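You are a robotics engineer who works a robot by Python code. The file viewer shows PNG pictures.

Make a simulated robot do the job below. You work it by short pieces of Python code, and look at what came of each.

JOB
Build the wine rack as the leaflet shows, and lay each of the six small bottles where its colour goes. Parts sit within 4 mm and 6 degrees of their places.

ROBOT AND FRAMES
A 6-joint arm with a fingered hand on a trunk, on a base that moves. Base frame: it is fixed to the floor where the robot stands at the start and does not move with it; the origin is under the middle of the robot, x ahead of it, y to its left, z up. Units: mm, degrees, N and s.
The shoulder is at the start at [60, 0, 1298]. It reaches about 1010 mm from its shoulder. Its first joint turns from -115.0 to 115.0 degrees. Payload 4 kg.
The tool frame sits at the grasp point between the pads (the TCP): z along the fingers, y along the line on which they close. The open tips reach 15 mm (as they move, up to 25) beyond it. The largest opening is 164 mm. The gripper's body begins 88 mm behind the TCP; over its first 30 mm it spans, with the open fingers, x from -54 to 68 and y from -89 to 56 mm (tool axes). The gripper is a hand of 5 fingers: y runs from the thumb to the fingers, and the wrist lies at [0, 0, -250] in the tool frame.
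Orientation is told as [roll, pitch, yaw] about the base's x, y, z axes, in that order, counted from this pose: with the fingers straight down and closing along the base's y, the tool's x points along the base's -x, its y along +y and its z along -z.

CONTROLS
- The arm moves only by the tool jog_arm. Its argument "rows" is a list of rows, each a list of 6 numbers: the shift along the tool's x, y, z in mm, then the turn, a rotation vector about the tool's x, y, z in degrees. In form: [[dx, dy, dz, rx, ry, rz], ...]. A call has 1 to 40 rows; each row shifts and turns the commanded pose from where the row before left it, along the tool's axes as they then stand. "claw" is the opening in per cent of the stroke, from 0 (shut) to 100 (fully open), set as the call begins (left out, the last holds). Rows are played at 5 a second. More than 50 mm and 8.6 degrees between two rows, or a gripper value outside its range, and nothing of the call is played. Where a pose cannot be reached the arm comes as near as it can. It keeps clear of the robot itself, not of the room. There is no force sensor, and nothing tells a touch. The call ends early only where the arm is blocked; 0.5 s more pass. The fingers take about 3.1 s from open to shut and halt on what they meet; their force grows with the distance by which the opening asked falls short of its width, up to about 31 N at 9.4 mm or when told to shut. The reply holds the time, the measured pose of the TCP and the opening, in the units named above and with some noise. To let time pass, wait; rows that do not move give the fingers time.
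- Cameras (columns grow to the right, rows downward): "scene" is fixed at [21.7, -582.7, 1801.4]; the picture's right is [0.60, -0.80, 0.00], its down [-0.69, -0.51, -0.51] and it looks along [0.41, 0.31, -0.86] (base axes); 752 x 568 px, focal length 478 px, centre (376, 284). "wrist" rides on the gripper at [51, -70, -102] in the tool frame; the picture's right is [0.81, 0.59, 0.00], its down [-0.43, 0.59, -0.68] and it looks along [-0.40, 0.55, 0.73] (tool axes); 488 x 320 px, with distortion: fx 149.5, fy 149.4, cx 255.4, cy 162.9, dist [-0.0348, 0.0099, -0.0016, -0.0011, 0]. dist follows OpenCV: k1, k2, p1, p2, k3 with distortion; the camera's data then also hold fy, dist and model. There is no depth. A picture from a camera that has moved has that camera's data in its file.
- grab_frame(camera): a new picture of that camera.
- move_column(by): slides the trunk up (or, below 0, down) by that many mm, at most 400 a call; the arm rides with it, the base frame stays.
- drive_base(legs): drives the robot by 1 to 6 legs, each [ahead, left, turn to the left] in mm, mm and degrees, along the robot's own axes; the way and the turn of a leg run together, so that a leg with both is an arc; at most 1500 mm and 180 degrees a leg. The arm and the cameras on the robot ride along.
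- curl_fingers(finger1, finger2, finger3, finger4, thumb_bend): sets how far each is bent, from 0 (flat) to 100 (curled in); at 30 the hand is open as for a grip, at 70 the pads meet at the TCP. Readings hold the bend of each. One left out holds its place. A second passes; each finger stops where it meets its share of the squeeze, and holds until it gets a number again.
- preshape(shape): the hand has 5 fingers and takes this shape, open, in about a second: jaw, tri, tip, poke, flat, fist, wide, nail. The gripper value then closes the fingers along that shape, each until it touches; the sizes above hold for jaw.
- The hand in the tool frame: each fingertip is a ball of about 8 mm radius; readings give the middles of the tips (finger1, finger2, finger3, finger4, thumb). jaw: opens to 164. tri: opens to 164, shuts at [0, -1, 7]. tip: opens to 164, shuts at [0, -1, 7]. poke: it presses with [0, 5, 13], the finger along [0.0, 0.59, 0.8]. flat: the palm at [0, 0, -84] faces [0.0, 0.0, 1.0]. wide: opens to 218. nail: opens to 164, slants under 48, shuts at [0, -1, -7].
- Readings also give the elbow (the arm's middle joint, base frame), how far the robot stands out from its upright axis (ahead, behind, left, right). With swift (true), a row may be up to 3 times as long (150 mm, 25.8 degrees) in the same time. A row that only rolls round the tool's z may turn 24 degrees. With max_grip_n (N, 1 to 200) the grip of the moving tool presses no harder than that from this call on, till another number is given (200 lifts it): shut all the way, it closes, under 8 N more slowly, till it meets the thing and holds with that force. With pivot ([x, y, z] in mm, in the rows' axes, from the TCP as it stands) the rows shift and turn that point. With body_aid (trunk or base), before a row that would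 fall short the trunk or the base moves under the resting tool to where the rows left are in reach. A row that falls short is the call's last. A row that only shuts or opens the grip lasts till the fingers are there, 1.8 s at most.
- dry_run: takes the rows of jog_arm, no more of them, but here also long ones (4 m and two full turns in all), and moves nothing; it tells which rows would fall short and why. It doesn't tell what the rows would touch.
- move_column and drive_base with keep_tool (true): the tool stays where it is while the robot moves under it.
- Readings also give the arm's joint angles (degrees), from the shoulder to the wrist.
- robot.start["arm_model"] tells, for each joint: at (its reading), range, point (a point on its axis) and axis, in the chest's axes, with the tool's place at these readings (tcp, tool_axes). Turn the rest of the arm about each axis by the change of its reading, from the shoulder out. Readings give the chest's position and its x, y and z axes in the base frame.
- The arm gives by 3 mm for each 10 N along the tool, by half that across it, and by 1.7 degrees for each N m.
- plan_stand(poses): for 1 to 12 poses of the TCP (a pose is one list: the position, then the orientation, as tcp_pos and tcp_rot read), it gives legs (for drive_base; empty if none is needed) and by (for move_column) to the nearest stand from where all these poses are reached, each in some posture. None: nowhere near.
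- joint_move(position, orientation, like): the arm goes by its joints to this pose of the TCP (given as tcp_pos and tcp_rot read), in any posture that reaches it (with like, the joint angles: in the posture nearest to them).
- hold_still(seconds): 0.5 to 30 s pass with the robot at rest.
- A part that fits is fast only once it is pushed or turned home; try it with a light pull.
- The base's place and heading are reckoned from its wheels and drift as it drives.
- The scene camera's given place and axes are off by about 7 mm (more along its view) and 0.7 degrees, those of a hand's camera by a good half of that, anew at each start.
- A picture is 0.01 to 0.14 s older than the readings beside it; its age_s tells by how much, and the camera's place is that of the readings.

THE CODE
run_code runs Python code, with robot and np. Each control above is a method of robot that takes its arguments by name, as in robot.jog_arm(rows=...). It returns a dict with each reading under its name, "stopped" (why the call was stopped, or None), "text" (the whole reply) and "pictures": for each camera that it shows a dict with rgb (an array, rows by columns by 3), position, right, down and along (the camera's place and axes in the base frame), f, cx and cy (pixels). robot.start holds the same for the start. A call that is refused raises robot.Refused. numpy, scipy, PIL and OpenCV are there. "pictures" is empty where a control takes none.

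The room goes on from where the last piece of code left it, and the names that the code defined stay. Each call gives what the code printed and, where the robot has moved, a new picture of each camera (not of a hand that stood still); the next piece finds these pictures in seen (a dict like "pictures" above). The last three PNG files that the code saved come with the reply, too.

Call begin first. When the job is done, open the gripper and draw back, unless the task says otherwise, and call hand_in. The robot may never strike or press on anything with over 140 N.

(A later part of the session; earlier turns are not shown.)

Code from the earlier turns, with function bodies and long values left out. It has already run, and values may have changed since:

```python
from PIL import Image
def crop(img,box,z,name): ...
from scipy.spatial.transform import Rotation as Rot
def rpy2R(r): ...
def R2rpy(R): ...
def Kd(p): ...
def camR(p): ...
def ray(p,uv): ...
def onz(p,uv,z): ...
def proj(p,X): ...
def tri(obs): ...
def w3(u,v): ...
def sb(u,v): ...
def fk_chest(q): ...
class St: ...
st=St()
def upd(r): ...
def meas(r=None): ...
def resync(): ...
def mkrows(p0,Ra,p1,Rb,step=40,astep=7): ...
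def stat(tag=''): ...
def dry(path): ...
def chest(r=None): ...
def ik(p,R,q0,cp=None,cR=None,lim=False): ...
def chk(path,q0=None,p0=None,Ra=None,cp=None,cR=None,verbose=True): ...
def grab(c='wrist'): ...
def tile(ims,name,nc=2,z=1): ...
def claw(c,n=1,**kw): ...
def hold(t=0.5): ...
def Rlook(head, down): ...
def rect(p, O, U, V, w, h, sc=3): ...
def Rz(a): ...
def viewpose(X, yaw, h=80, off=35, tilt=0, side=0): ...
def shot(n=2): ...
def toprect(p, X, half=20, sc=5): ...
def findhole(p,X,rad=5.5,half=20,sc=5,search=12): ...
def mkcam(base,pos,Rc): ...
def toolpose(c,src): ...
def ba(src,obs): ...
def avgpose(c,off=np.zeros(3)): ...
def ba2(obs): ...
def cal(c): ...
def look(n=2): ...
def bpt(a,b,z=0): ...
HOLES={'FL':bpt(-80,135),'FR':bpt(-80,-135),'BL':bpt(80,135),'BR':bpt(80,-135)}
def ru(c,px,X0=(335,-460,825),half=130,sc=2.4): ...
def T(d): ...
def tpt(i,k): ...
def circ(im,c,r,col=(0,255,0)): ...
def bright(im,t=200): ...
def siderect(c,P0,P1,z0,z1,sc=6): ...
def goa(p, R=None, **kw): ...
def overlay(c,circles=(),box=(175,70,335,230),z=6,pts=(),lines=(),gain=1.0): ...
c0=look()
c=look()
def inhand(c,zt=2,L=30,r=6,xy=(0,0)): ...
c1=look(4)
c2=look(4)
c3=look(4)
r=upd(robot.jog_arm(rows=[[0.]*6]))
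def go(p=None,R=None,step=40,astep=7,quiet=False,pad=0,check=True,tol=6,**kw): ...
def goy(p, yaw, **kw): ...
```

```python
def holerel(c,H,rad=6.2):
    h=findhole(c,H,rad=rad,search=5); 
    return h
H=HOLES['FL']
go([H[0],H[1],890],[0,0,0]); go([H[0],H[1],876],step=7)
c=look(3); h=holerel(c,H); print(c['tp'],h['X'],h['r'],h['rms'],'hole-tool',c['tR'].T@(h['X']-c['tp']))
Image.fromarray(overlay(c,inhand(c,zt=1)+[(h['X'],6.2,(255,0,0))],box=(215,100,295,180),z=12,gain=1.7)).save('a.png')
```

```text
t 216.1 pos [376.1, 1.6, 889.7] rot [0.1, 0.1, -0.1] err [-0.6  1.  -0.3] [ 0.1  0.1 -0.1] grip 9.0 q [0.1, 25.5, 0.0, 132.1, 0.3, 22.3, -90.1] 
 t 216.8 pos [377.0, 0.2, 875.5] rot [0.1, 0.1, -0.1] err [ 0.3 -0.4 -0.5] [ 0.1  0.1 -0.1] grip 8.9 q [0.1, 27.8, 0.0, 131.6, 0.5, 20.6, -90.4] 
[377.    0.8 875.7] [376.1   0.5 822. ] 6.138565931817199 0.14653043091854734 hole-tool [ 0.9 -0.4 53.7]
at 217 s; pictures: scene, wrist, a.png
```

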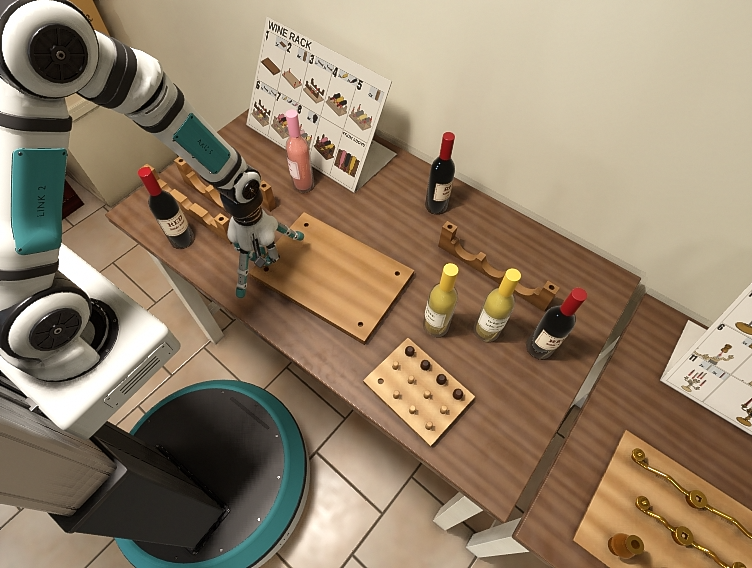

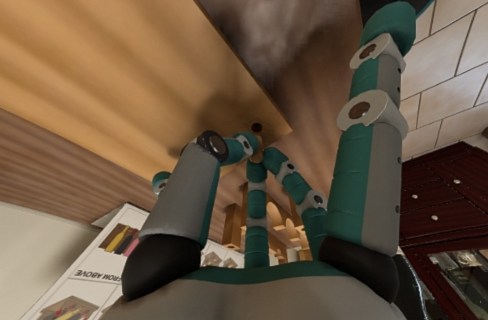

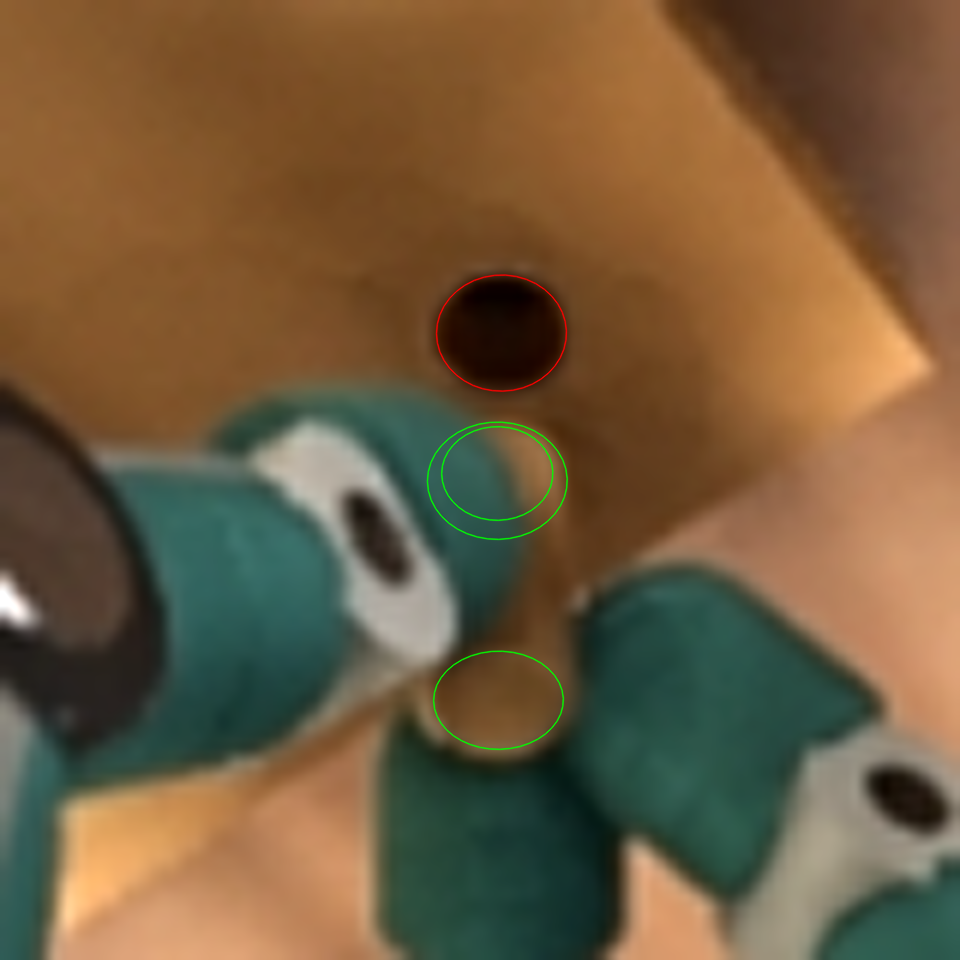

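```python
BOX=(225,110,285,180)
xy=np.array([H[0]-0.8,H[1]+0.0]); ims=[]
for z in (864,856,850,846):
    go([xy[0],xy[1],z],step=3); c=look(2); print(c['tp'])
    ims.append(overlay(c,inhand(c,zt=1)+[(H,6.2,(255,0,0))],box=BOX,z=8,gain=1.9))
tile(ims,'a.png',4)
```

```text
t 218.7 pos [375.4, 2.7, 863.3] rot [0.1, 0.1, -0.1] err [-0.5  2.1 -0.7] [ 0.1  0.1 -0.1] grip 8.9 q [0.0, 29.7, 0.0, 131.4, 0.6, 19.0, -90.3] 
[375.9   1.6 863.5]
 t 220.3 pos [375.4, 2.0, 855.5] rot [0.1, 0.1, -0.1] err [-0.5  1.4 -0.5] [ 0.1  0.1 -0.1] grip 9.1 q [0.0, 31.0, 0.0, 131.2, 0.6, 17.8, -90.4] 
[375.6   1.5 855.7]
 t 221.6 pos [375.7, 1.7, 848.4] rot [0.1, 0.1, -0.1] err [-0.2  1.1 -1.6] [ 0.1  0.1 -0.1] grip 9.1 q [0.0, 32.2, 0.0, 130.8, 0.6, 17.0, -90.4] 
[375.9   1.7 849. ]
 t 223.1 pos [377.2, 1.3, 844.9] rot [0.1, 0.1, -0.1] err [ 1.3  0.7 -1.1] [ 0.1  0.1 -0.1] grip 9.1 q [-0.1, 32.9, 0.0, 130.7, 0.7, 16.5, -90.4] 
[376.4   1.5 845.1]
at 224 s; pictures: scene, wrist, a.png
```

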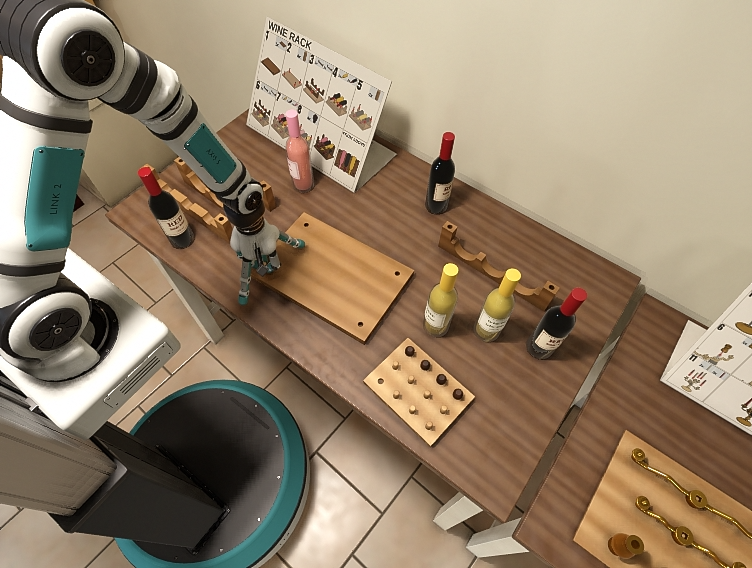

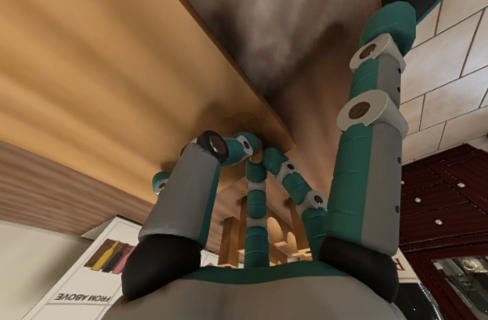

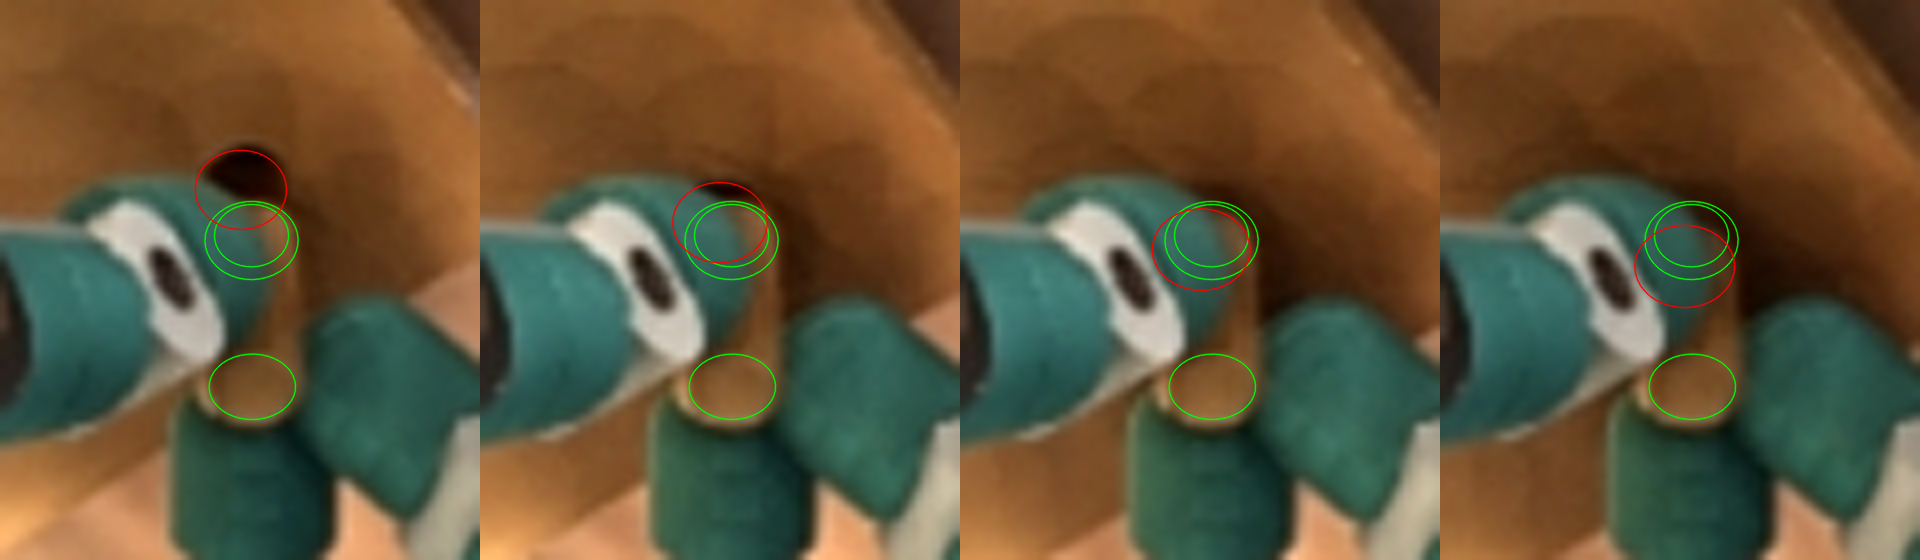

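```python
ims=[]
for z in (842,839.5,837.5):
    go([xy[0],xy[1],z],step=2); c=look(2); print(c['tp'],c['tips'][[1,2,4]].ravel())
    ims.append(overlay(c,inhand(c,zt=1)+[(H,6.2,(255,0,0))],box=BOX,z=8,gain=1.9))
tile(ims,'a.png',4)
```

```text
t 224.6 pos [375.9, 0.5, 841.3] rot [0.1, 0.0, -0.2] err [-0.  -0.1 -0.7] [ 0.1 -0.  -0.2] grip 9.0 q [0.0, 33.5, 0.0, 130.6, 0.7, 15.9, -90.5] 
[375.8   0.7 841.4] [  5.7   8.6   5.5  -5.1   9.4   7.1  -0.5 -12.2   6. ]
 t 226.1 pos [377.1, 1.8, 838.7] rot [0.1, 0.1, -0.2] err [ 1.2  1.2 -0.8] [ 0.1  0.1 -0.2] grip 9.4 q [-0.1, 34.0, 0.0, 130.4, 0.7, 15.7, -90.4] 
[376.5   1.3 839.3] [  5.7   8.6   5.5  -5.8   8.3   6.   -0.5 -12.2   6. ]
 t 227.4 pos [376.1, 3.1, 837.6] rot [0.2, 0.1, -0.2] err [0.2 2.5 0.1] [ 0.2  0.1 -0.2] grip 9.5 q [-0.1, 34.2, 0.0, 130.2, 0.7, 15.5, -90.5] 
[375.7   2.1 837.4] [  6.7   8.6   5.5  -5.8   8.3   6.   -0.5 -12.2   6. ]
at 228 s; pictures: scene, wrist, a.png
```

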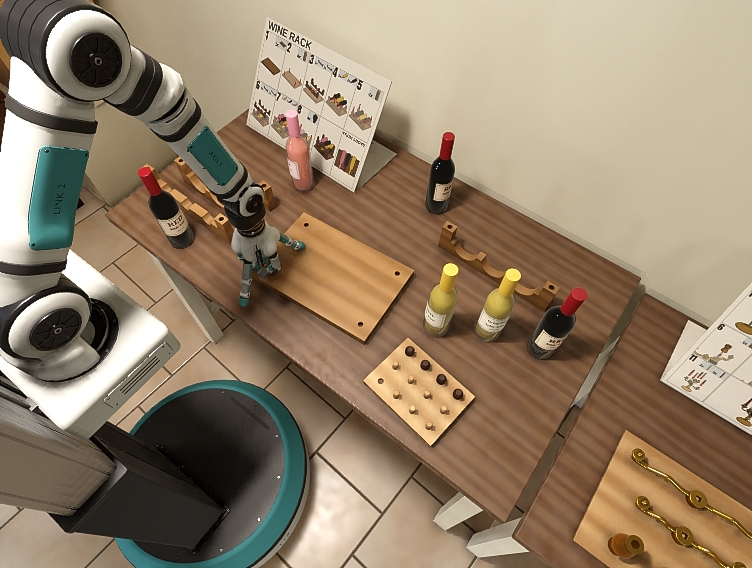

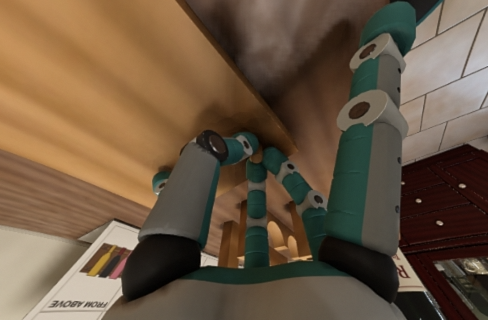

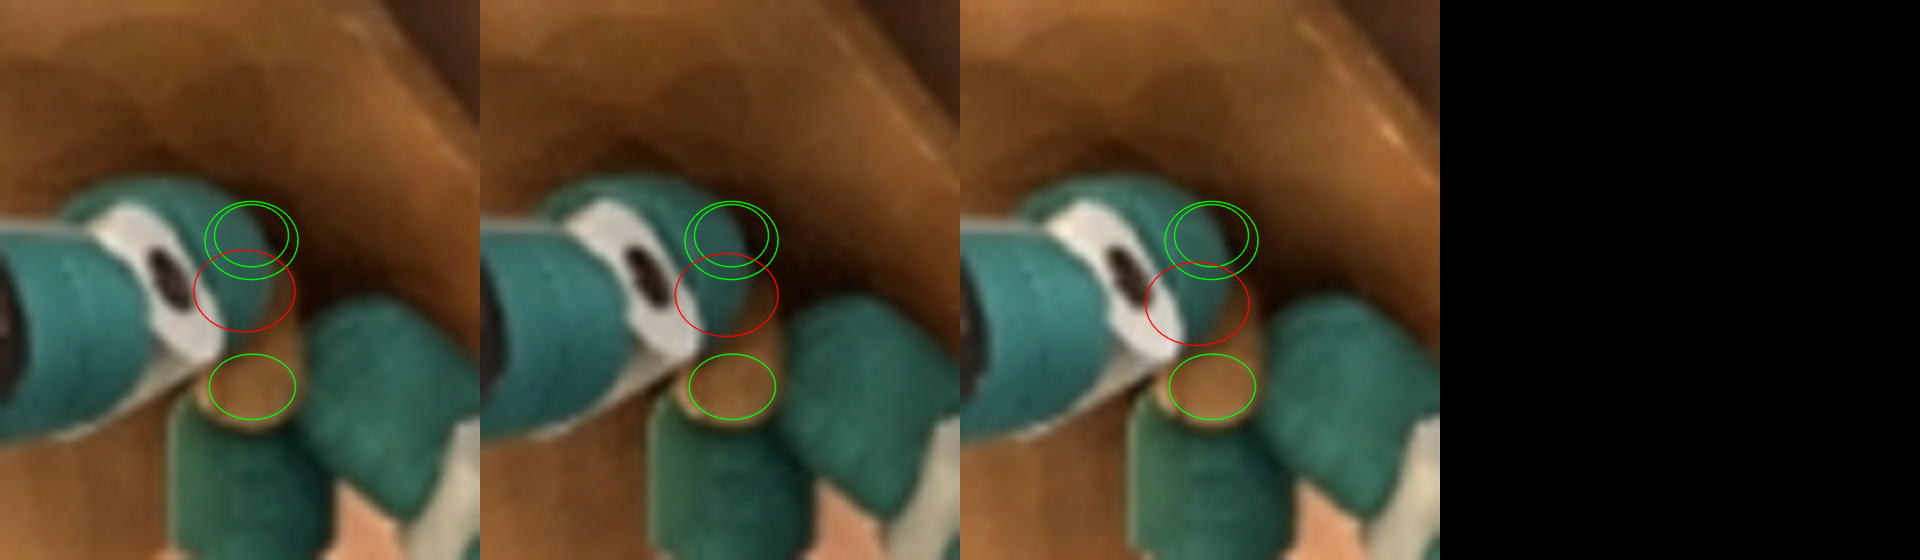

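```python
ims=[]
go([xy[0],xy[1],835.5],step=2); c=look(2); print(c['tp'],c['tips'][[1,2,4]].ravel()); ims.append(overlay(c,inhand(c,zt=1)+[(H,6.2,(255,0,0))],box=BOX,z=8,gain=1.9))
go([xy[0],xy[1],837],step=2)
claw(0,2,max_grip_n=3); hold(.5); print(st.r['grip_width'])
for z in (839,842):
    go([xy[0],xy[1],z],step=1); c=look(2); print(c['tp'],c['tips'][[1,2,4]].ravel())
    ims.append(overlay(c,inhand(c,zt=1)+[(H,6.2,(255,0,0))],box=BOX,z=8,gain=1.9))
tile(ims,'a.png',4)
```

```text
t 228.7 pos [376.1, 3.3, 837.3] rot [0.2, 0.1, -0.2] err [0.2 2.7 1.8] [ 0.2  0.1 -0.2] grip 9.6 q [-0.1, 34.4, 0.0, 130.1, 1.0, 15.5, -90.7] 
[375.7   2.2 836.6] [  6.6   8.1   6.1  -5.8   8.3   6.   -0.5 -12.2   6. ]
 t 230.0 pos [376.3, 2.8, 837.4] rot [0.2, 0.1, -0.2] err [0.4 2.2 0.4] [ 0.2  0.1 -0.2] grip 9.6 q [0.0, 34.3, 0.0, 130.2, 0.9, 15.6, -90.6] 
8.5
 t 232.1 pos [376.9, 1.5, 838.2] rot [0.1, 0.1, -0.2] err [ 1.   0.9 -0.8] [ 0.1  0.1 -0.2] grip 8.5 q [0.1, 34.0, 0.0, 130.4, 0.7, 15.6, -90.6] 
[376.3   1.1 838. ] [  7.5   9.1   6.5  -6.6   9.1   7.3  -0.2 -13.    6.6]
 t 233.5 pos [376.4, 1.3, 841.8] rot [0.1, 0.1, -0.2] err [ 0.5  0.7 -0.2] [ 0.1  0.1 -0.2] grip 8.4 q [0.0, 33.4, 0.0, 130.5, 0.7, 16.1, -90.5] 
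[376.    0.9 841.4] [  7.3   9.1   7.1  -6.6   9.1   7.3  -0.3 -13.3   6.4]
at 234 s; pictures: scene, wrist, a.png
```

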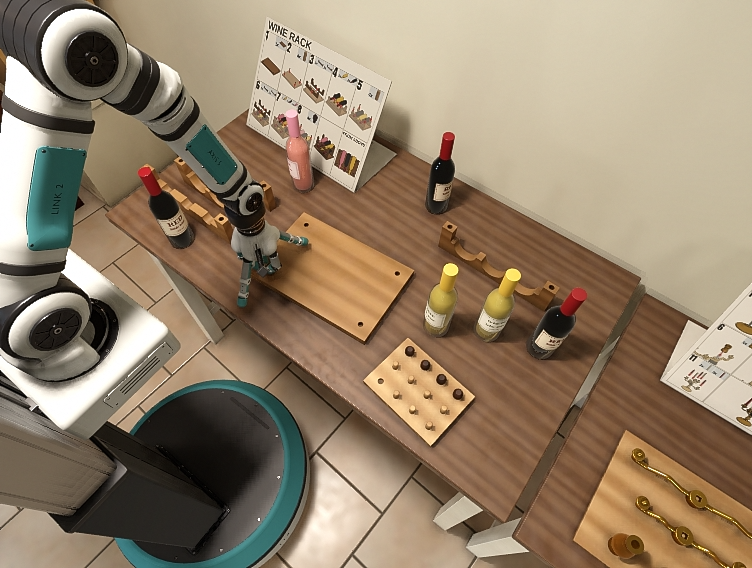

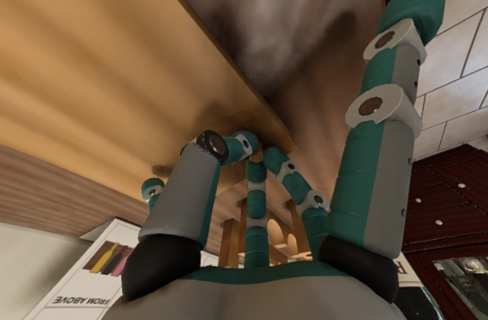

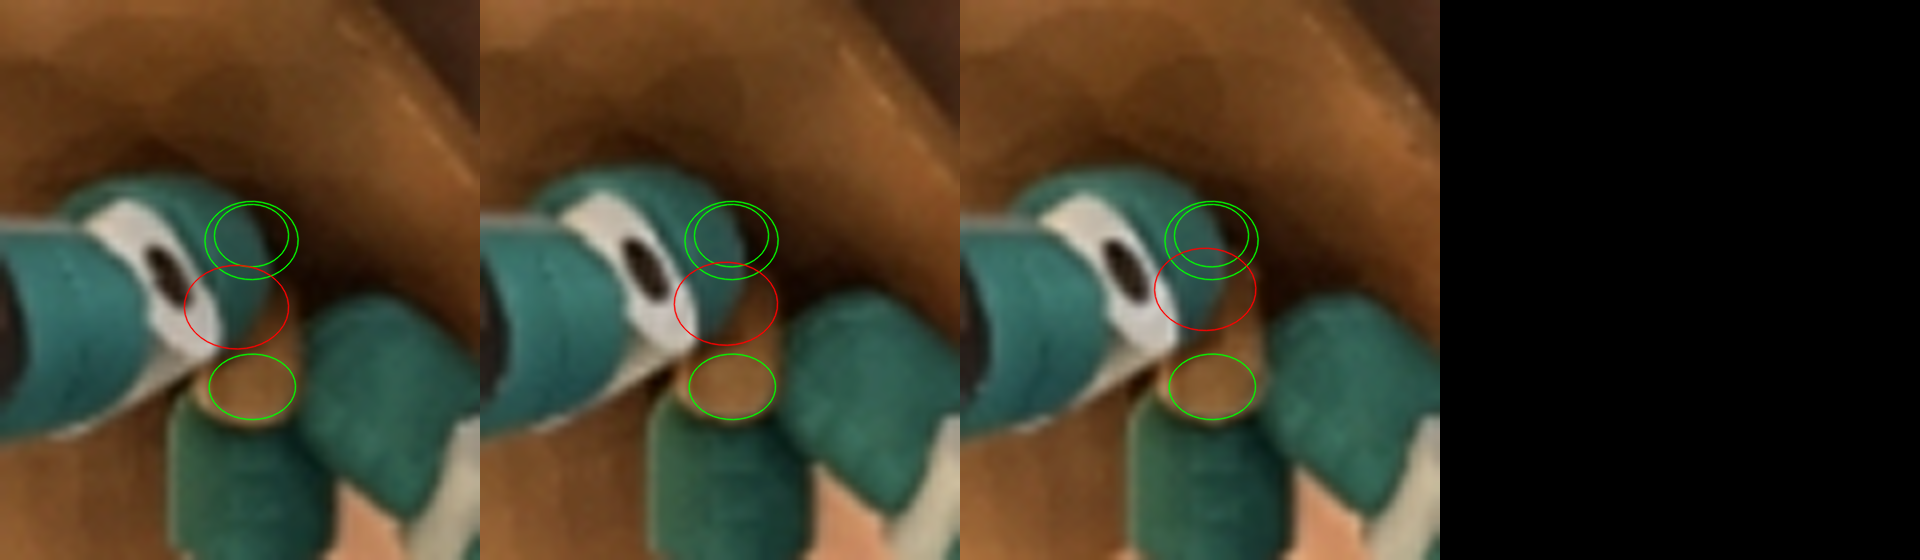

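```python
go([xy[0],xy[1],837.5],step=2); claw(15,2,max_grip_n=31); hold(.5)
c=look(2); ims=[overlay(c,[(H+[0,0,15],4.8),(H,6.2,(255,0,0))],box=BOX,z=8,gain=1.9)]
go([xy[0],xy[1],875],step=10); c=look(2); ims.append(overlay(c,[(H+[0,0,15],4.8),(H,6.2,(255,0,0))],box=BOX,z=8,gain=1.9))
claw(0,2); hold(1); print(st.r['fingertips'])
for z in (858,854,852,850,848,846,844):
    go([xy[0],xy[1],z],step=3,quiet=True,tol=12); c=look(1); print(z,c['tp'],c['meas'][0],c['q'],c['tips'][[1,2,4]].ravel())
    if z in(852,844): ims.append(overlay(c,[(H+[0,0,15],4.8),(H,6.2,(255,0,0))],box=BOX,z=8,gain=1.9))
tile(ims,'a.png',4)
```

```text
t 235.0 pos [376.0, 1.0, 838.3] rot [0.2, 0.1, -0.2] err [0.1 0.4 0.8] [ 0.2  0.1 -0.2] grip 8.4 q [0.1, 34.1, 0.0, 130.3, 0.8, 15.6, -90.7] 
 t 239.1 pos [376.4, 1.8, 875.2] rot [0.1, 0.1, -0.2] err [0.5 1.2 0.2] [ 0.1  0.1 -0.2] grip 25.4 q [0.0, 27.8, 0.0, 131.8, 0.5, 20.4, -90.3] 
[[99.9, -32.4, -0.3], [5.1, 3.7, 10.1], [-5.2, 4.8, 7.7], [-99.7, -31.8, 0.6], [-0.2, -3.2, 4.7]]
858 [376.1   0.3 858.4] [376.2   0.5 858.8] [0.1, 30.6, 0.0, 131.2, 0.6, 18.2, -90.5] [ 5.1  3.7 10.1 -5.2  4.8  7.7 -0.2 -3.2  4.7]
854 [376.4   0.8 854.7] [376.9   1.3 855.6] [0.1, 31.2, 0.0, 131.0, 0.6, 17.8, -90.5] [ 5.1  3.7 10.1 -5.2  4.8  7.7 -0.2 -3.2  4.7]
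852 [375.8   1.1 852.3] [375.8   1.7 851.9] [-0.1, 31.6, 0.0, 130.9, 0.6, 17.5, -90.4] [ 5.2  3.   9.4 -5.2  4.8  7.7 -0.2 -3.2  4.7]
850 [375.9   1.6 851.4] [376.2   1.9 852.2] [-0.1, 31.8, 0.0, 130.8, 0.7, 17.5, -90.4] [ 5.2  3.   9.4 -5.2  4.8  7.7 -0.2 -3.2  4.7]
848 [375.7   1.8 850.4] [375.3   2.  852.4] [-0.1, 31.8, 0.0, 130.9, 0.6, 17.3, -90.3] [ 6.2  4.1  9.9 -6.7  4.5  9.2 -0.3 -3.4  5.5]
846 [375.7   2.5 851.2] [375.4   2.  852. ] [-0.1, 31.9, 0.0, 130.8, 0.3, 17.2, -89.9] [ 5.6  4.9 10.9 -7.1  6.1  8.7 -0.7 -4.   6.2]
844 [375.7   2.3 851. ] [375.5   1.8 851.8] [-0.1, 32.0, 0.0, 130.8, 0.2, 17.2, -89.9] [ 5.6  4.9 10.9 -7.1  6.1  8.7 -0.1 -3.8  5.2]
at 251 s; pictures: scene, wrist, a.png
```

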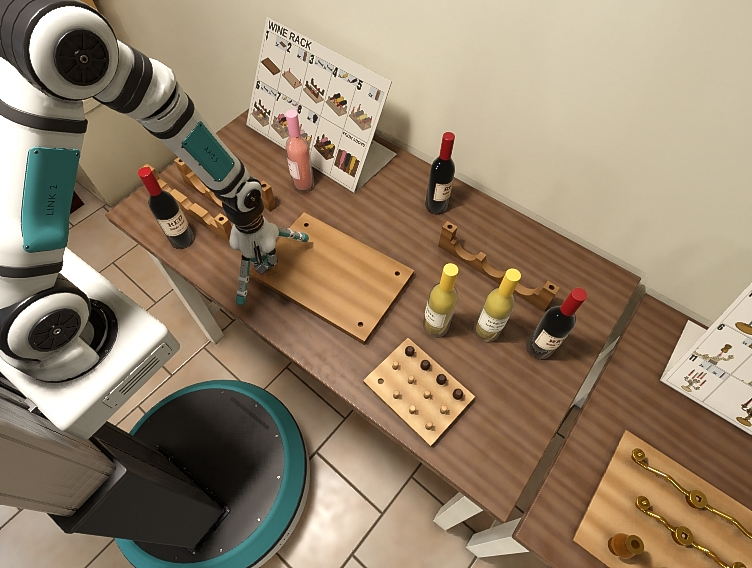

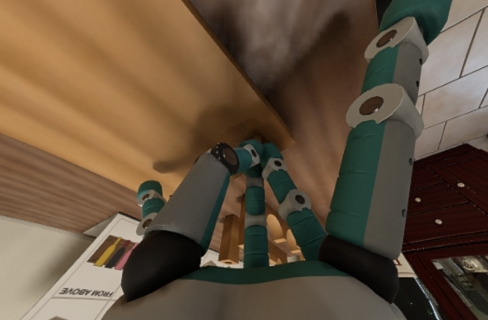

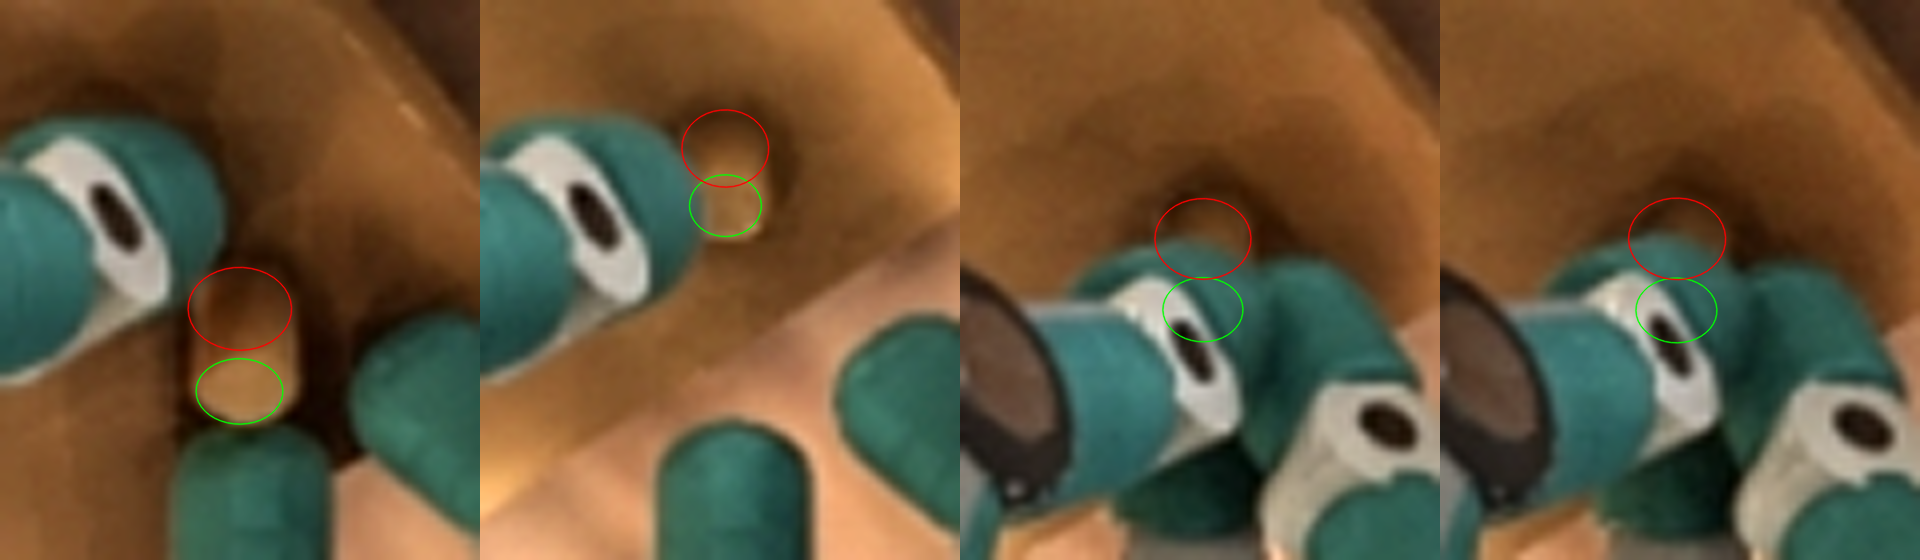

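```python
go([xy[0],xy[1],866],step=6); claw(15,2); hold(.6)
go([H[0]-.5,H[1]-.3,839],step=6); c=look(2); ims=[overlay(c,[(H+[0,0,15],4.8),(H,6.2,(255,0,0))],box=BOX,z=8,gain=1.9)]
claw(0,2,max_grip_n=3); hold(1.5); c=look(2); print(st.r['grip_width']); ims.append(overlay(c,inhand(c,zt=1)+[(H,6.2,(255,0,0))],box=BOX,z=8,gain=1.9)); ca=c
for z in (842,845):
    go([H[0]-.5,H[1]-.3,z],step=1); c=look(2); print(c['tp'],st.r['grip_width'],c['tips'][[1,2,4]].ravel())
    ims.append(overlay(c,inhand(c,zt=1)+[(H,6.2,(255,0,0))],box=BOX,z=8,gain=1.9))
tile(ims,'a.png',4)
outline=[bpt(a,b) for a,b in [(-110,165),(110,165),(110,-165),(-110,-165),(-110,165)]]
tile([overlay(x,lines=[outline],box=(150,40,330,200),z=5,gain=1.5) for x in (ca,c)],'b.png')
```

```text
t 252.5 pos [374.9, -1.3, 867.0] rot [0.1, 0.1, -0.2] err [-1.  -1.9  1. ] [ 0.1  0.1 -0.2] grip 0.0 q [0.3, 29.3, 0.0, 131.6, 0.6, 19.2, -90.6] 
 t 256.0 pos [375.4, 1.9, 838.0] rot [0.1, 0.1, -0.2] err [-0.8  1.6 -1. ] [ 0.1  0.1 -0.2] grip 24.3 q [0.0, 34.1, 0.0, 130.3, 0.7, 15.6, -90.5] 
7.3
 t 261.3 pos [375.5, 0.6, 841.7] rot [0.2, 0.1, -0.2] err [-0.7  0.3 -0.3] [ 0.2  0.1 -0.2] grip 7.2 q [0.2, 33.4, 0.0, 130.5, 0.7, 16.1, -90.7] 
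[375.4   0.3 841.5] 6.8 [  7.2   9.3   6.2  -8.1  10.    7.4   0.2 -12.3   6.7]
 t 262.6 pos [375.7, 1.7, 844.7] rot [0.1, 0.1, -0.2] err [-0.5  1.4 -0.3] [ 0.1  0.1 -0.2] grip 7.0 q [0.0, 33.0, 0.0, 130.6, 0.6, 16.4, -90.4] 
[376.    0.9 844.4] 7.0 [  7.2   9.3   6.2  -8.1  10.    7.4   0.2 -12.3   6.7]
code25:12: RuntimeWarning: invalid value encountered in cast
  def tp(X): return np.round(((proj(c,X)-box[:2]+.5)*z-.5)*16).astype(np.int32)
at 263 s; pictures: scene, wrist, a.png, b.png
```

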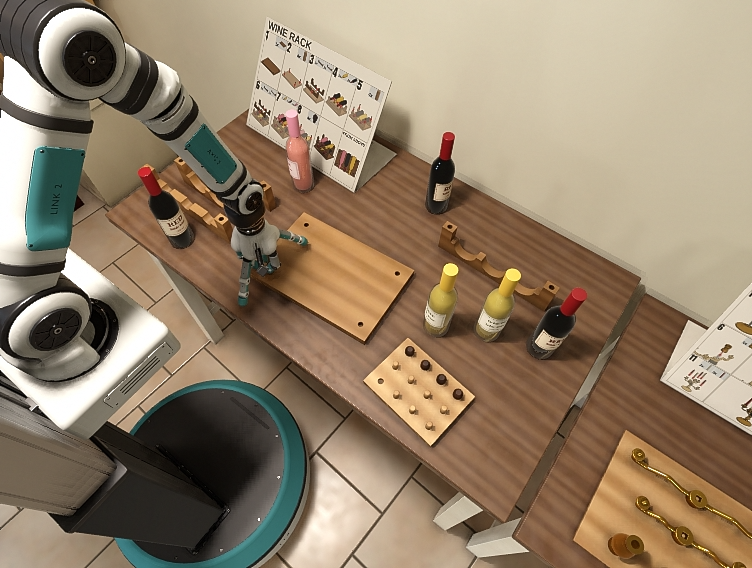

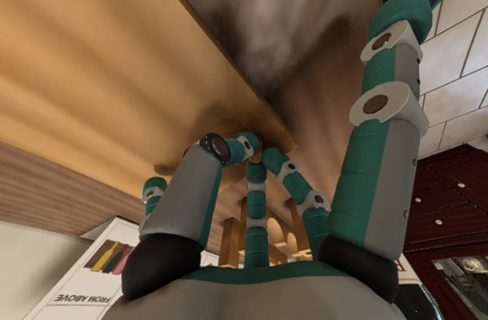

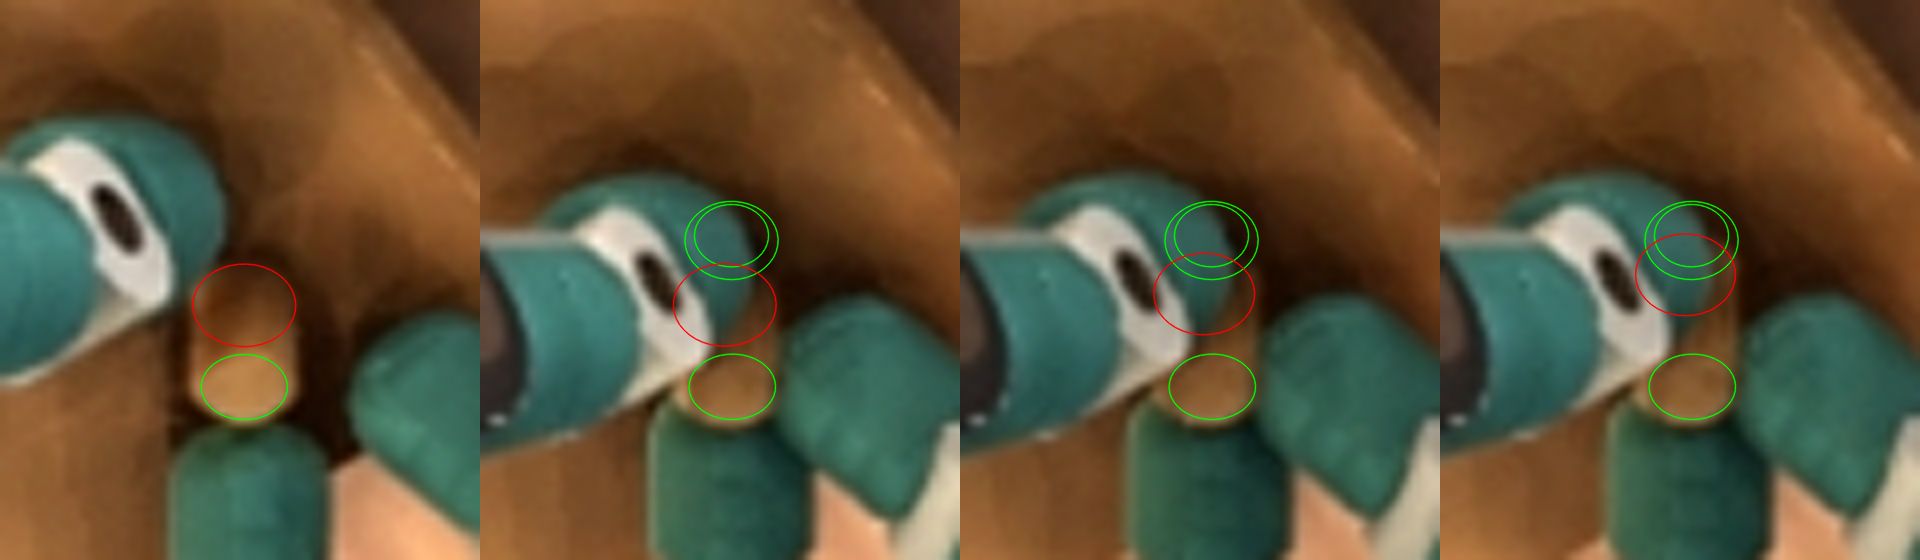

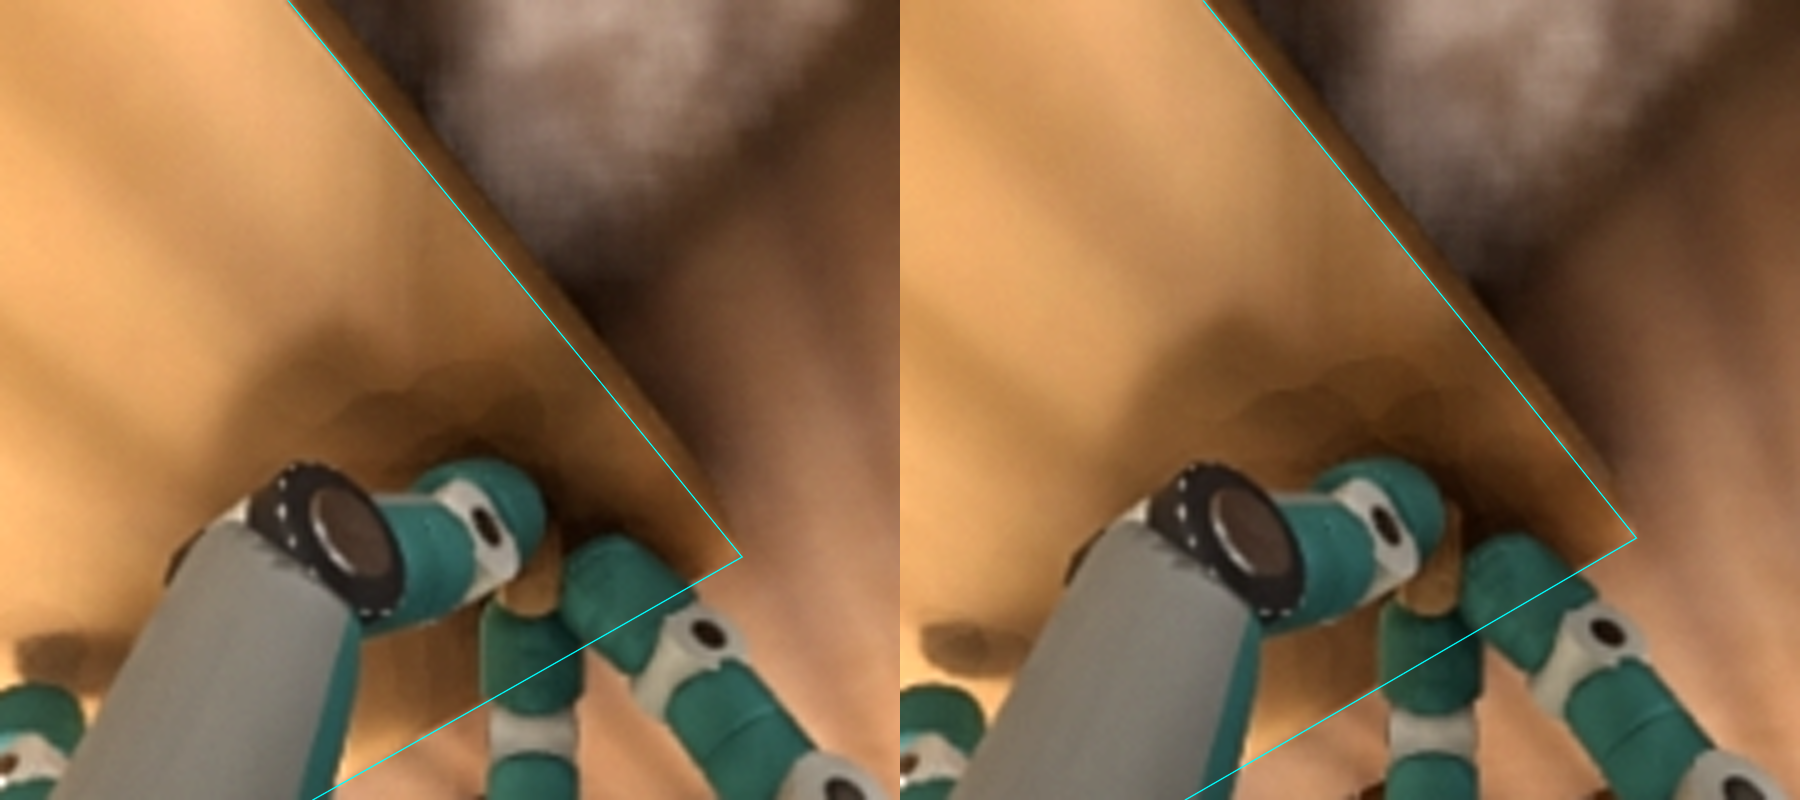

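```python
go([H[0]-.5,H[1]-.3,837.5],step=2); claw(15,2,max_grip_n=31); hold(.6)
go([H[0],H[1],900],step=15); c=look(2); ims=[overlay(c,[(H+[0,0,14.5],4.8),(H,6.2,(255,0,0))],box=(225,85,285,155),z=8,gain=1.6)]
def pick_dowel(D,yaw=-98.5,zt=838.5,zup=900,op=15,n=12):
    ims=[]
    goy([D[0],D[1],zup],yaw,quiet=True); go([D[0],D[1],zt+22],quiet=True,step=20); go([D[0],D[1],zt],step=8,quiet=True)
    c=look(1); ims.append(overlay(c,[(D,4.8),(D-[0,0,20],6)],box=BOX,z=8,gain=1.7)); print('at',c['tp'])
    claw(0,1,max_grip_n=n); hold(1.0)
    go(st.p+[0,0,16],step=4,quiet=True); go([D[0],D[1],zup],step=15,quiet=True)
    c=look(2); print('width',st.r['grip_width']); ims.append(overlay(c,inhand(c,zt=1),box=BOX,z=8,gain=1.7))
    return ims
ims+=pick_dowel(tpt(0,1))
goy([330,-300,910],-50); 
H=HOLES['BL']; goy([H[0]-30,H[1]-60,910],0); go([H[0],H[1],892]); go([H[0],H[1],876],step=7)
c=look(3); h=holerel(c,H); print(c['tp'],h['X'],h['r'],h['rms'],'hole-tool',c['tR'].T@(h['X']-c['tp']))
ims.append(overlay(c,inhand(c,zt=1)+[(h['X'],6.2,(255,0,0))],box=BOX,z=8,gain=1.7)); tile(ims,'a.png',4)
```

```text
t 264.3 pos [376.6, 0.9, 839.0] rot [0.1, 0.1, -0.2] err [0.4 0.6 1.5] [ 0.1  0.1 -0.2] grip 7.0 q [0.0, 34.1, 0.0, 130.2, 0.7, 15.7, -90.5] 
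 t 268.7 pos [376.1, 0.6, 900.0] rot [0.1, 0.1, -0.2] err [-0.6  0.   0. ] [ 0.1  0.1 -0.2] grip 25.6 q [0.0, 23.7, 0.0, 132.4, 0.4, 24.0, -90.2] 
at [ 308.8 -425.9  838.5]
width 7.9
 t 284.0 pos [327.5, -299.2, 910.0] rot [0.3, 0.0, -50.2] err [-2.5  0.8  0. ] [ 0.2 -0.2 -0.2] grip 8.1 q [42.3, 28.7, 0.0, 120.7, 0.6, 30.5, -82.6] 
 t 286.2 pos [504.9, -49.1, 909.4] rot [-0.1, 0.1, 0.0] err [-1.5 -0.2 -0.6] [-0.1  0.1  0. ] grip 8.4 q [5.6, 35.4, 0.0, 108.2, -0.1, 36.4, -95.4] 
 t 287.8 pos [536.5, 11.0, 889.9] rot [-0.1, 0.0, -0.1] err [ 0.1 -0.1 -2.1] [-0.1  0.  -0.1] grip 8.4 q [-1.0, 40.7, 0.0, 101.8, 0.0, 37.4, -88.9] 
 t 288.8 pos [536.1, 10.9, 874.7] rot [-0.1, 0.0, -0.1] err [-0.3 -0.2 -1.3] [-0.1  0.  -0.1] grip 8.4 q [-1.1, 42.5, 0.0, 101.6, -0.1, 35.8, -88.8] 
[536.3  11.4 874.8] [536.   11.8 822. ] 6.182541594406155 0.11338147890237357 hole-tool [ 0.3  0.5 52.8]
at 289 s; pictures: scene, wrist, a.png
```

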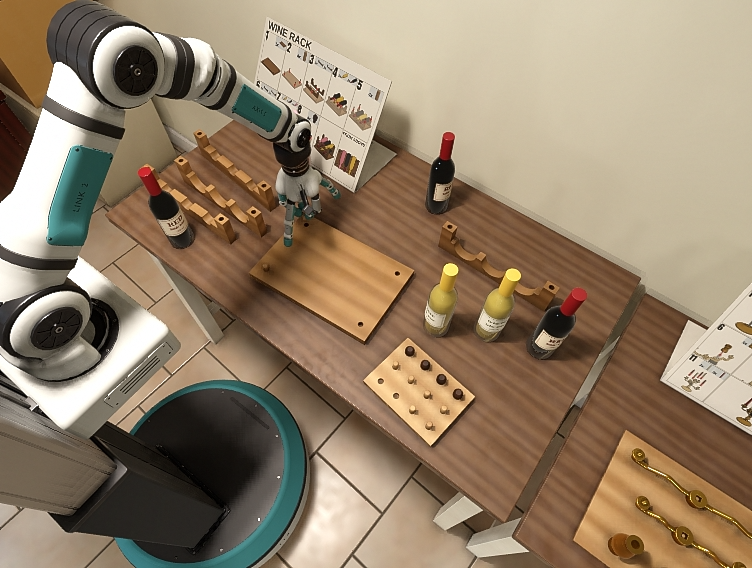

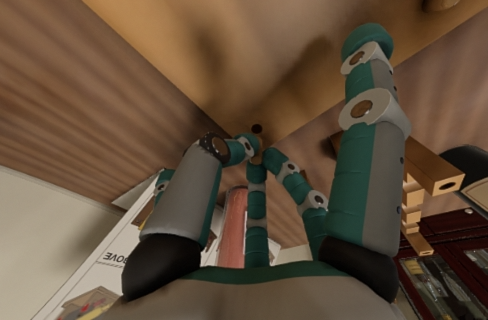

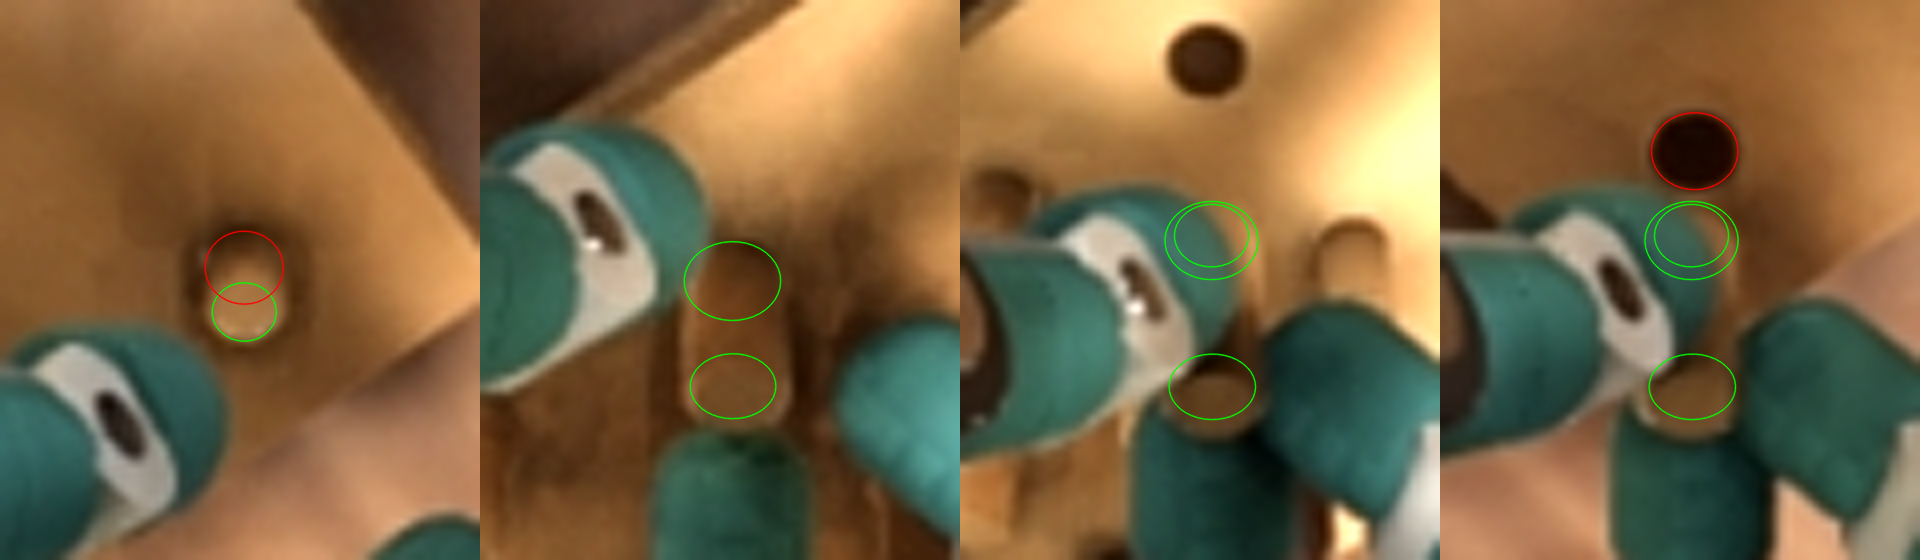

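```python
def rawpose(c):
    L=[toolpose(c,'pic'),c['meas']]; return np.mean([l[0] for l in L],0)
def insert(H,xy,zs=(11,4,-2,-6),zb=31,ims=None,r=6.2):
    ims=[] if ims is None else ims
    for d in zs:
        go([xy[0],xy[1],H[2]+zb+d],step=3,quiet=True); c=look(1); e=rawpose(c)-st.p
        print(d,'err',e,'tips',c['tips'][[1,2,4]].ravel(),st.r['grip_width'])
        ims.append(overlay(c,inhand(c,zt=1)+[(H,r,(255,0,0))],box=BOX,z=8,gain=1.9))
        if e[2]>2.2 and d<1: print('resists'); break
    return ims
xy=st.p[:2]+[-.7,0]
tile(insert(H,xy),'a.png',4)
```

```text
11 err [ 1.  -1.5 -0.5] tips [  6.8   8.8   5.8  -6.5  10.8   5.    0.5 -11.    6.3] 8.7
4 err [ 2.   0.6 -0.9] tips [  6.8   8.8   5.8  -6.5  10.8   5.    0.5 -11.    6.3] 8.4
-2 err [ 1.7 -0.6 -0.8] tips [  6.8   8.8   5.8  -6.6   9.5   5.7   0.5 -11.    6.3] 8.4
-6 err [1.2 0.2 0.1] tips [  6.3   8.6   6.4  -8.6   9.5   5.9   0.5 -11.    6.3] 7.8
at 296 s; pictures: scene, wrist, a.png
```

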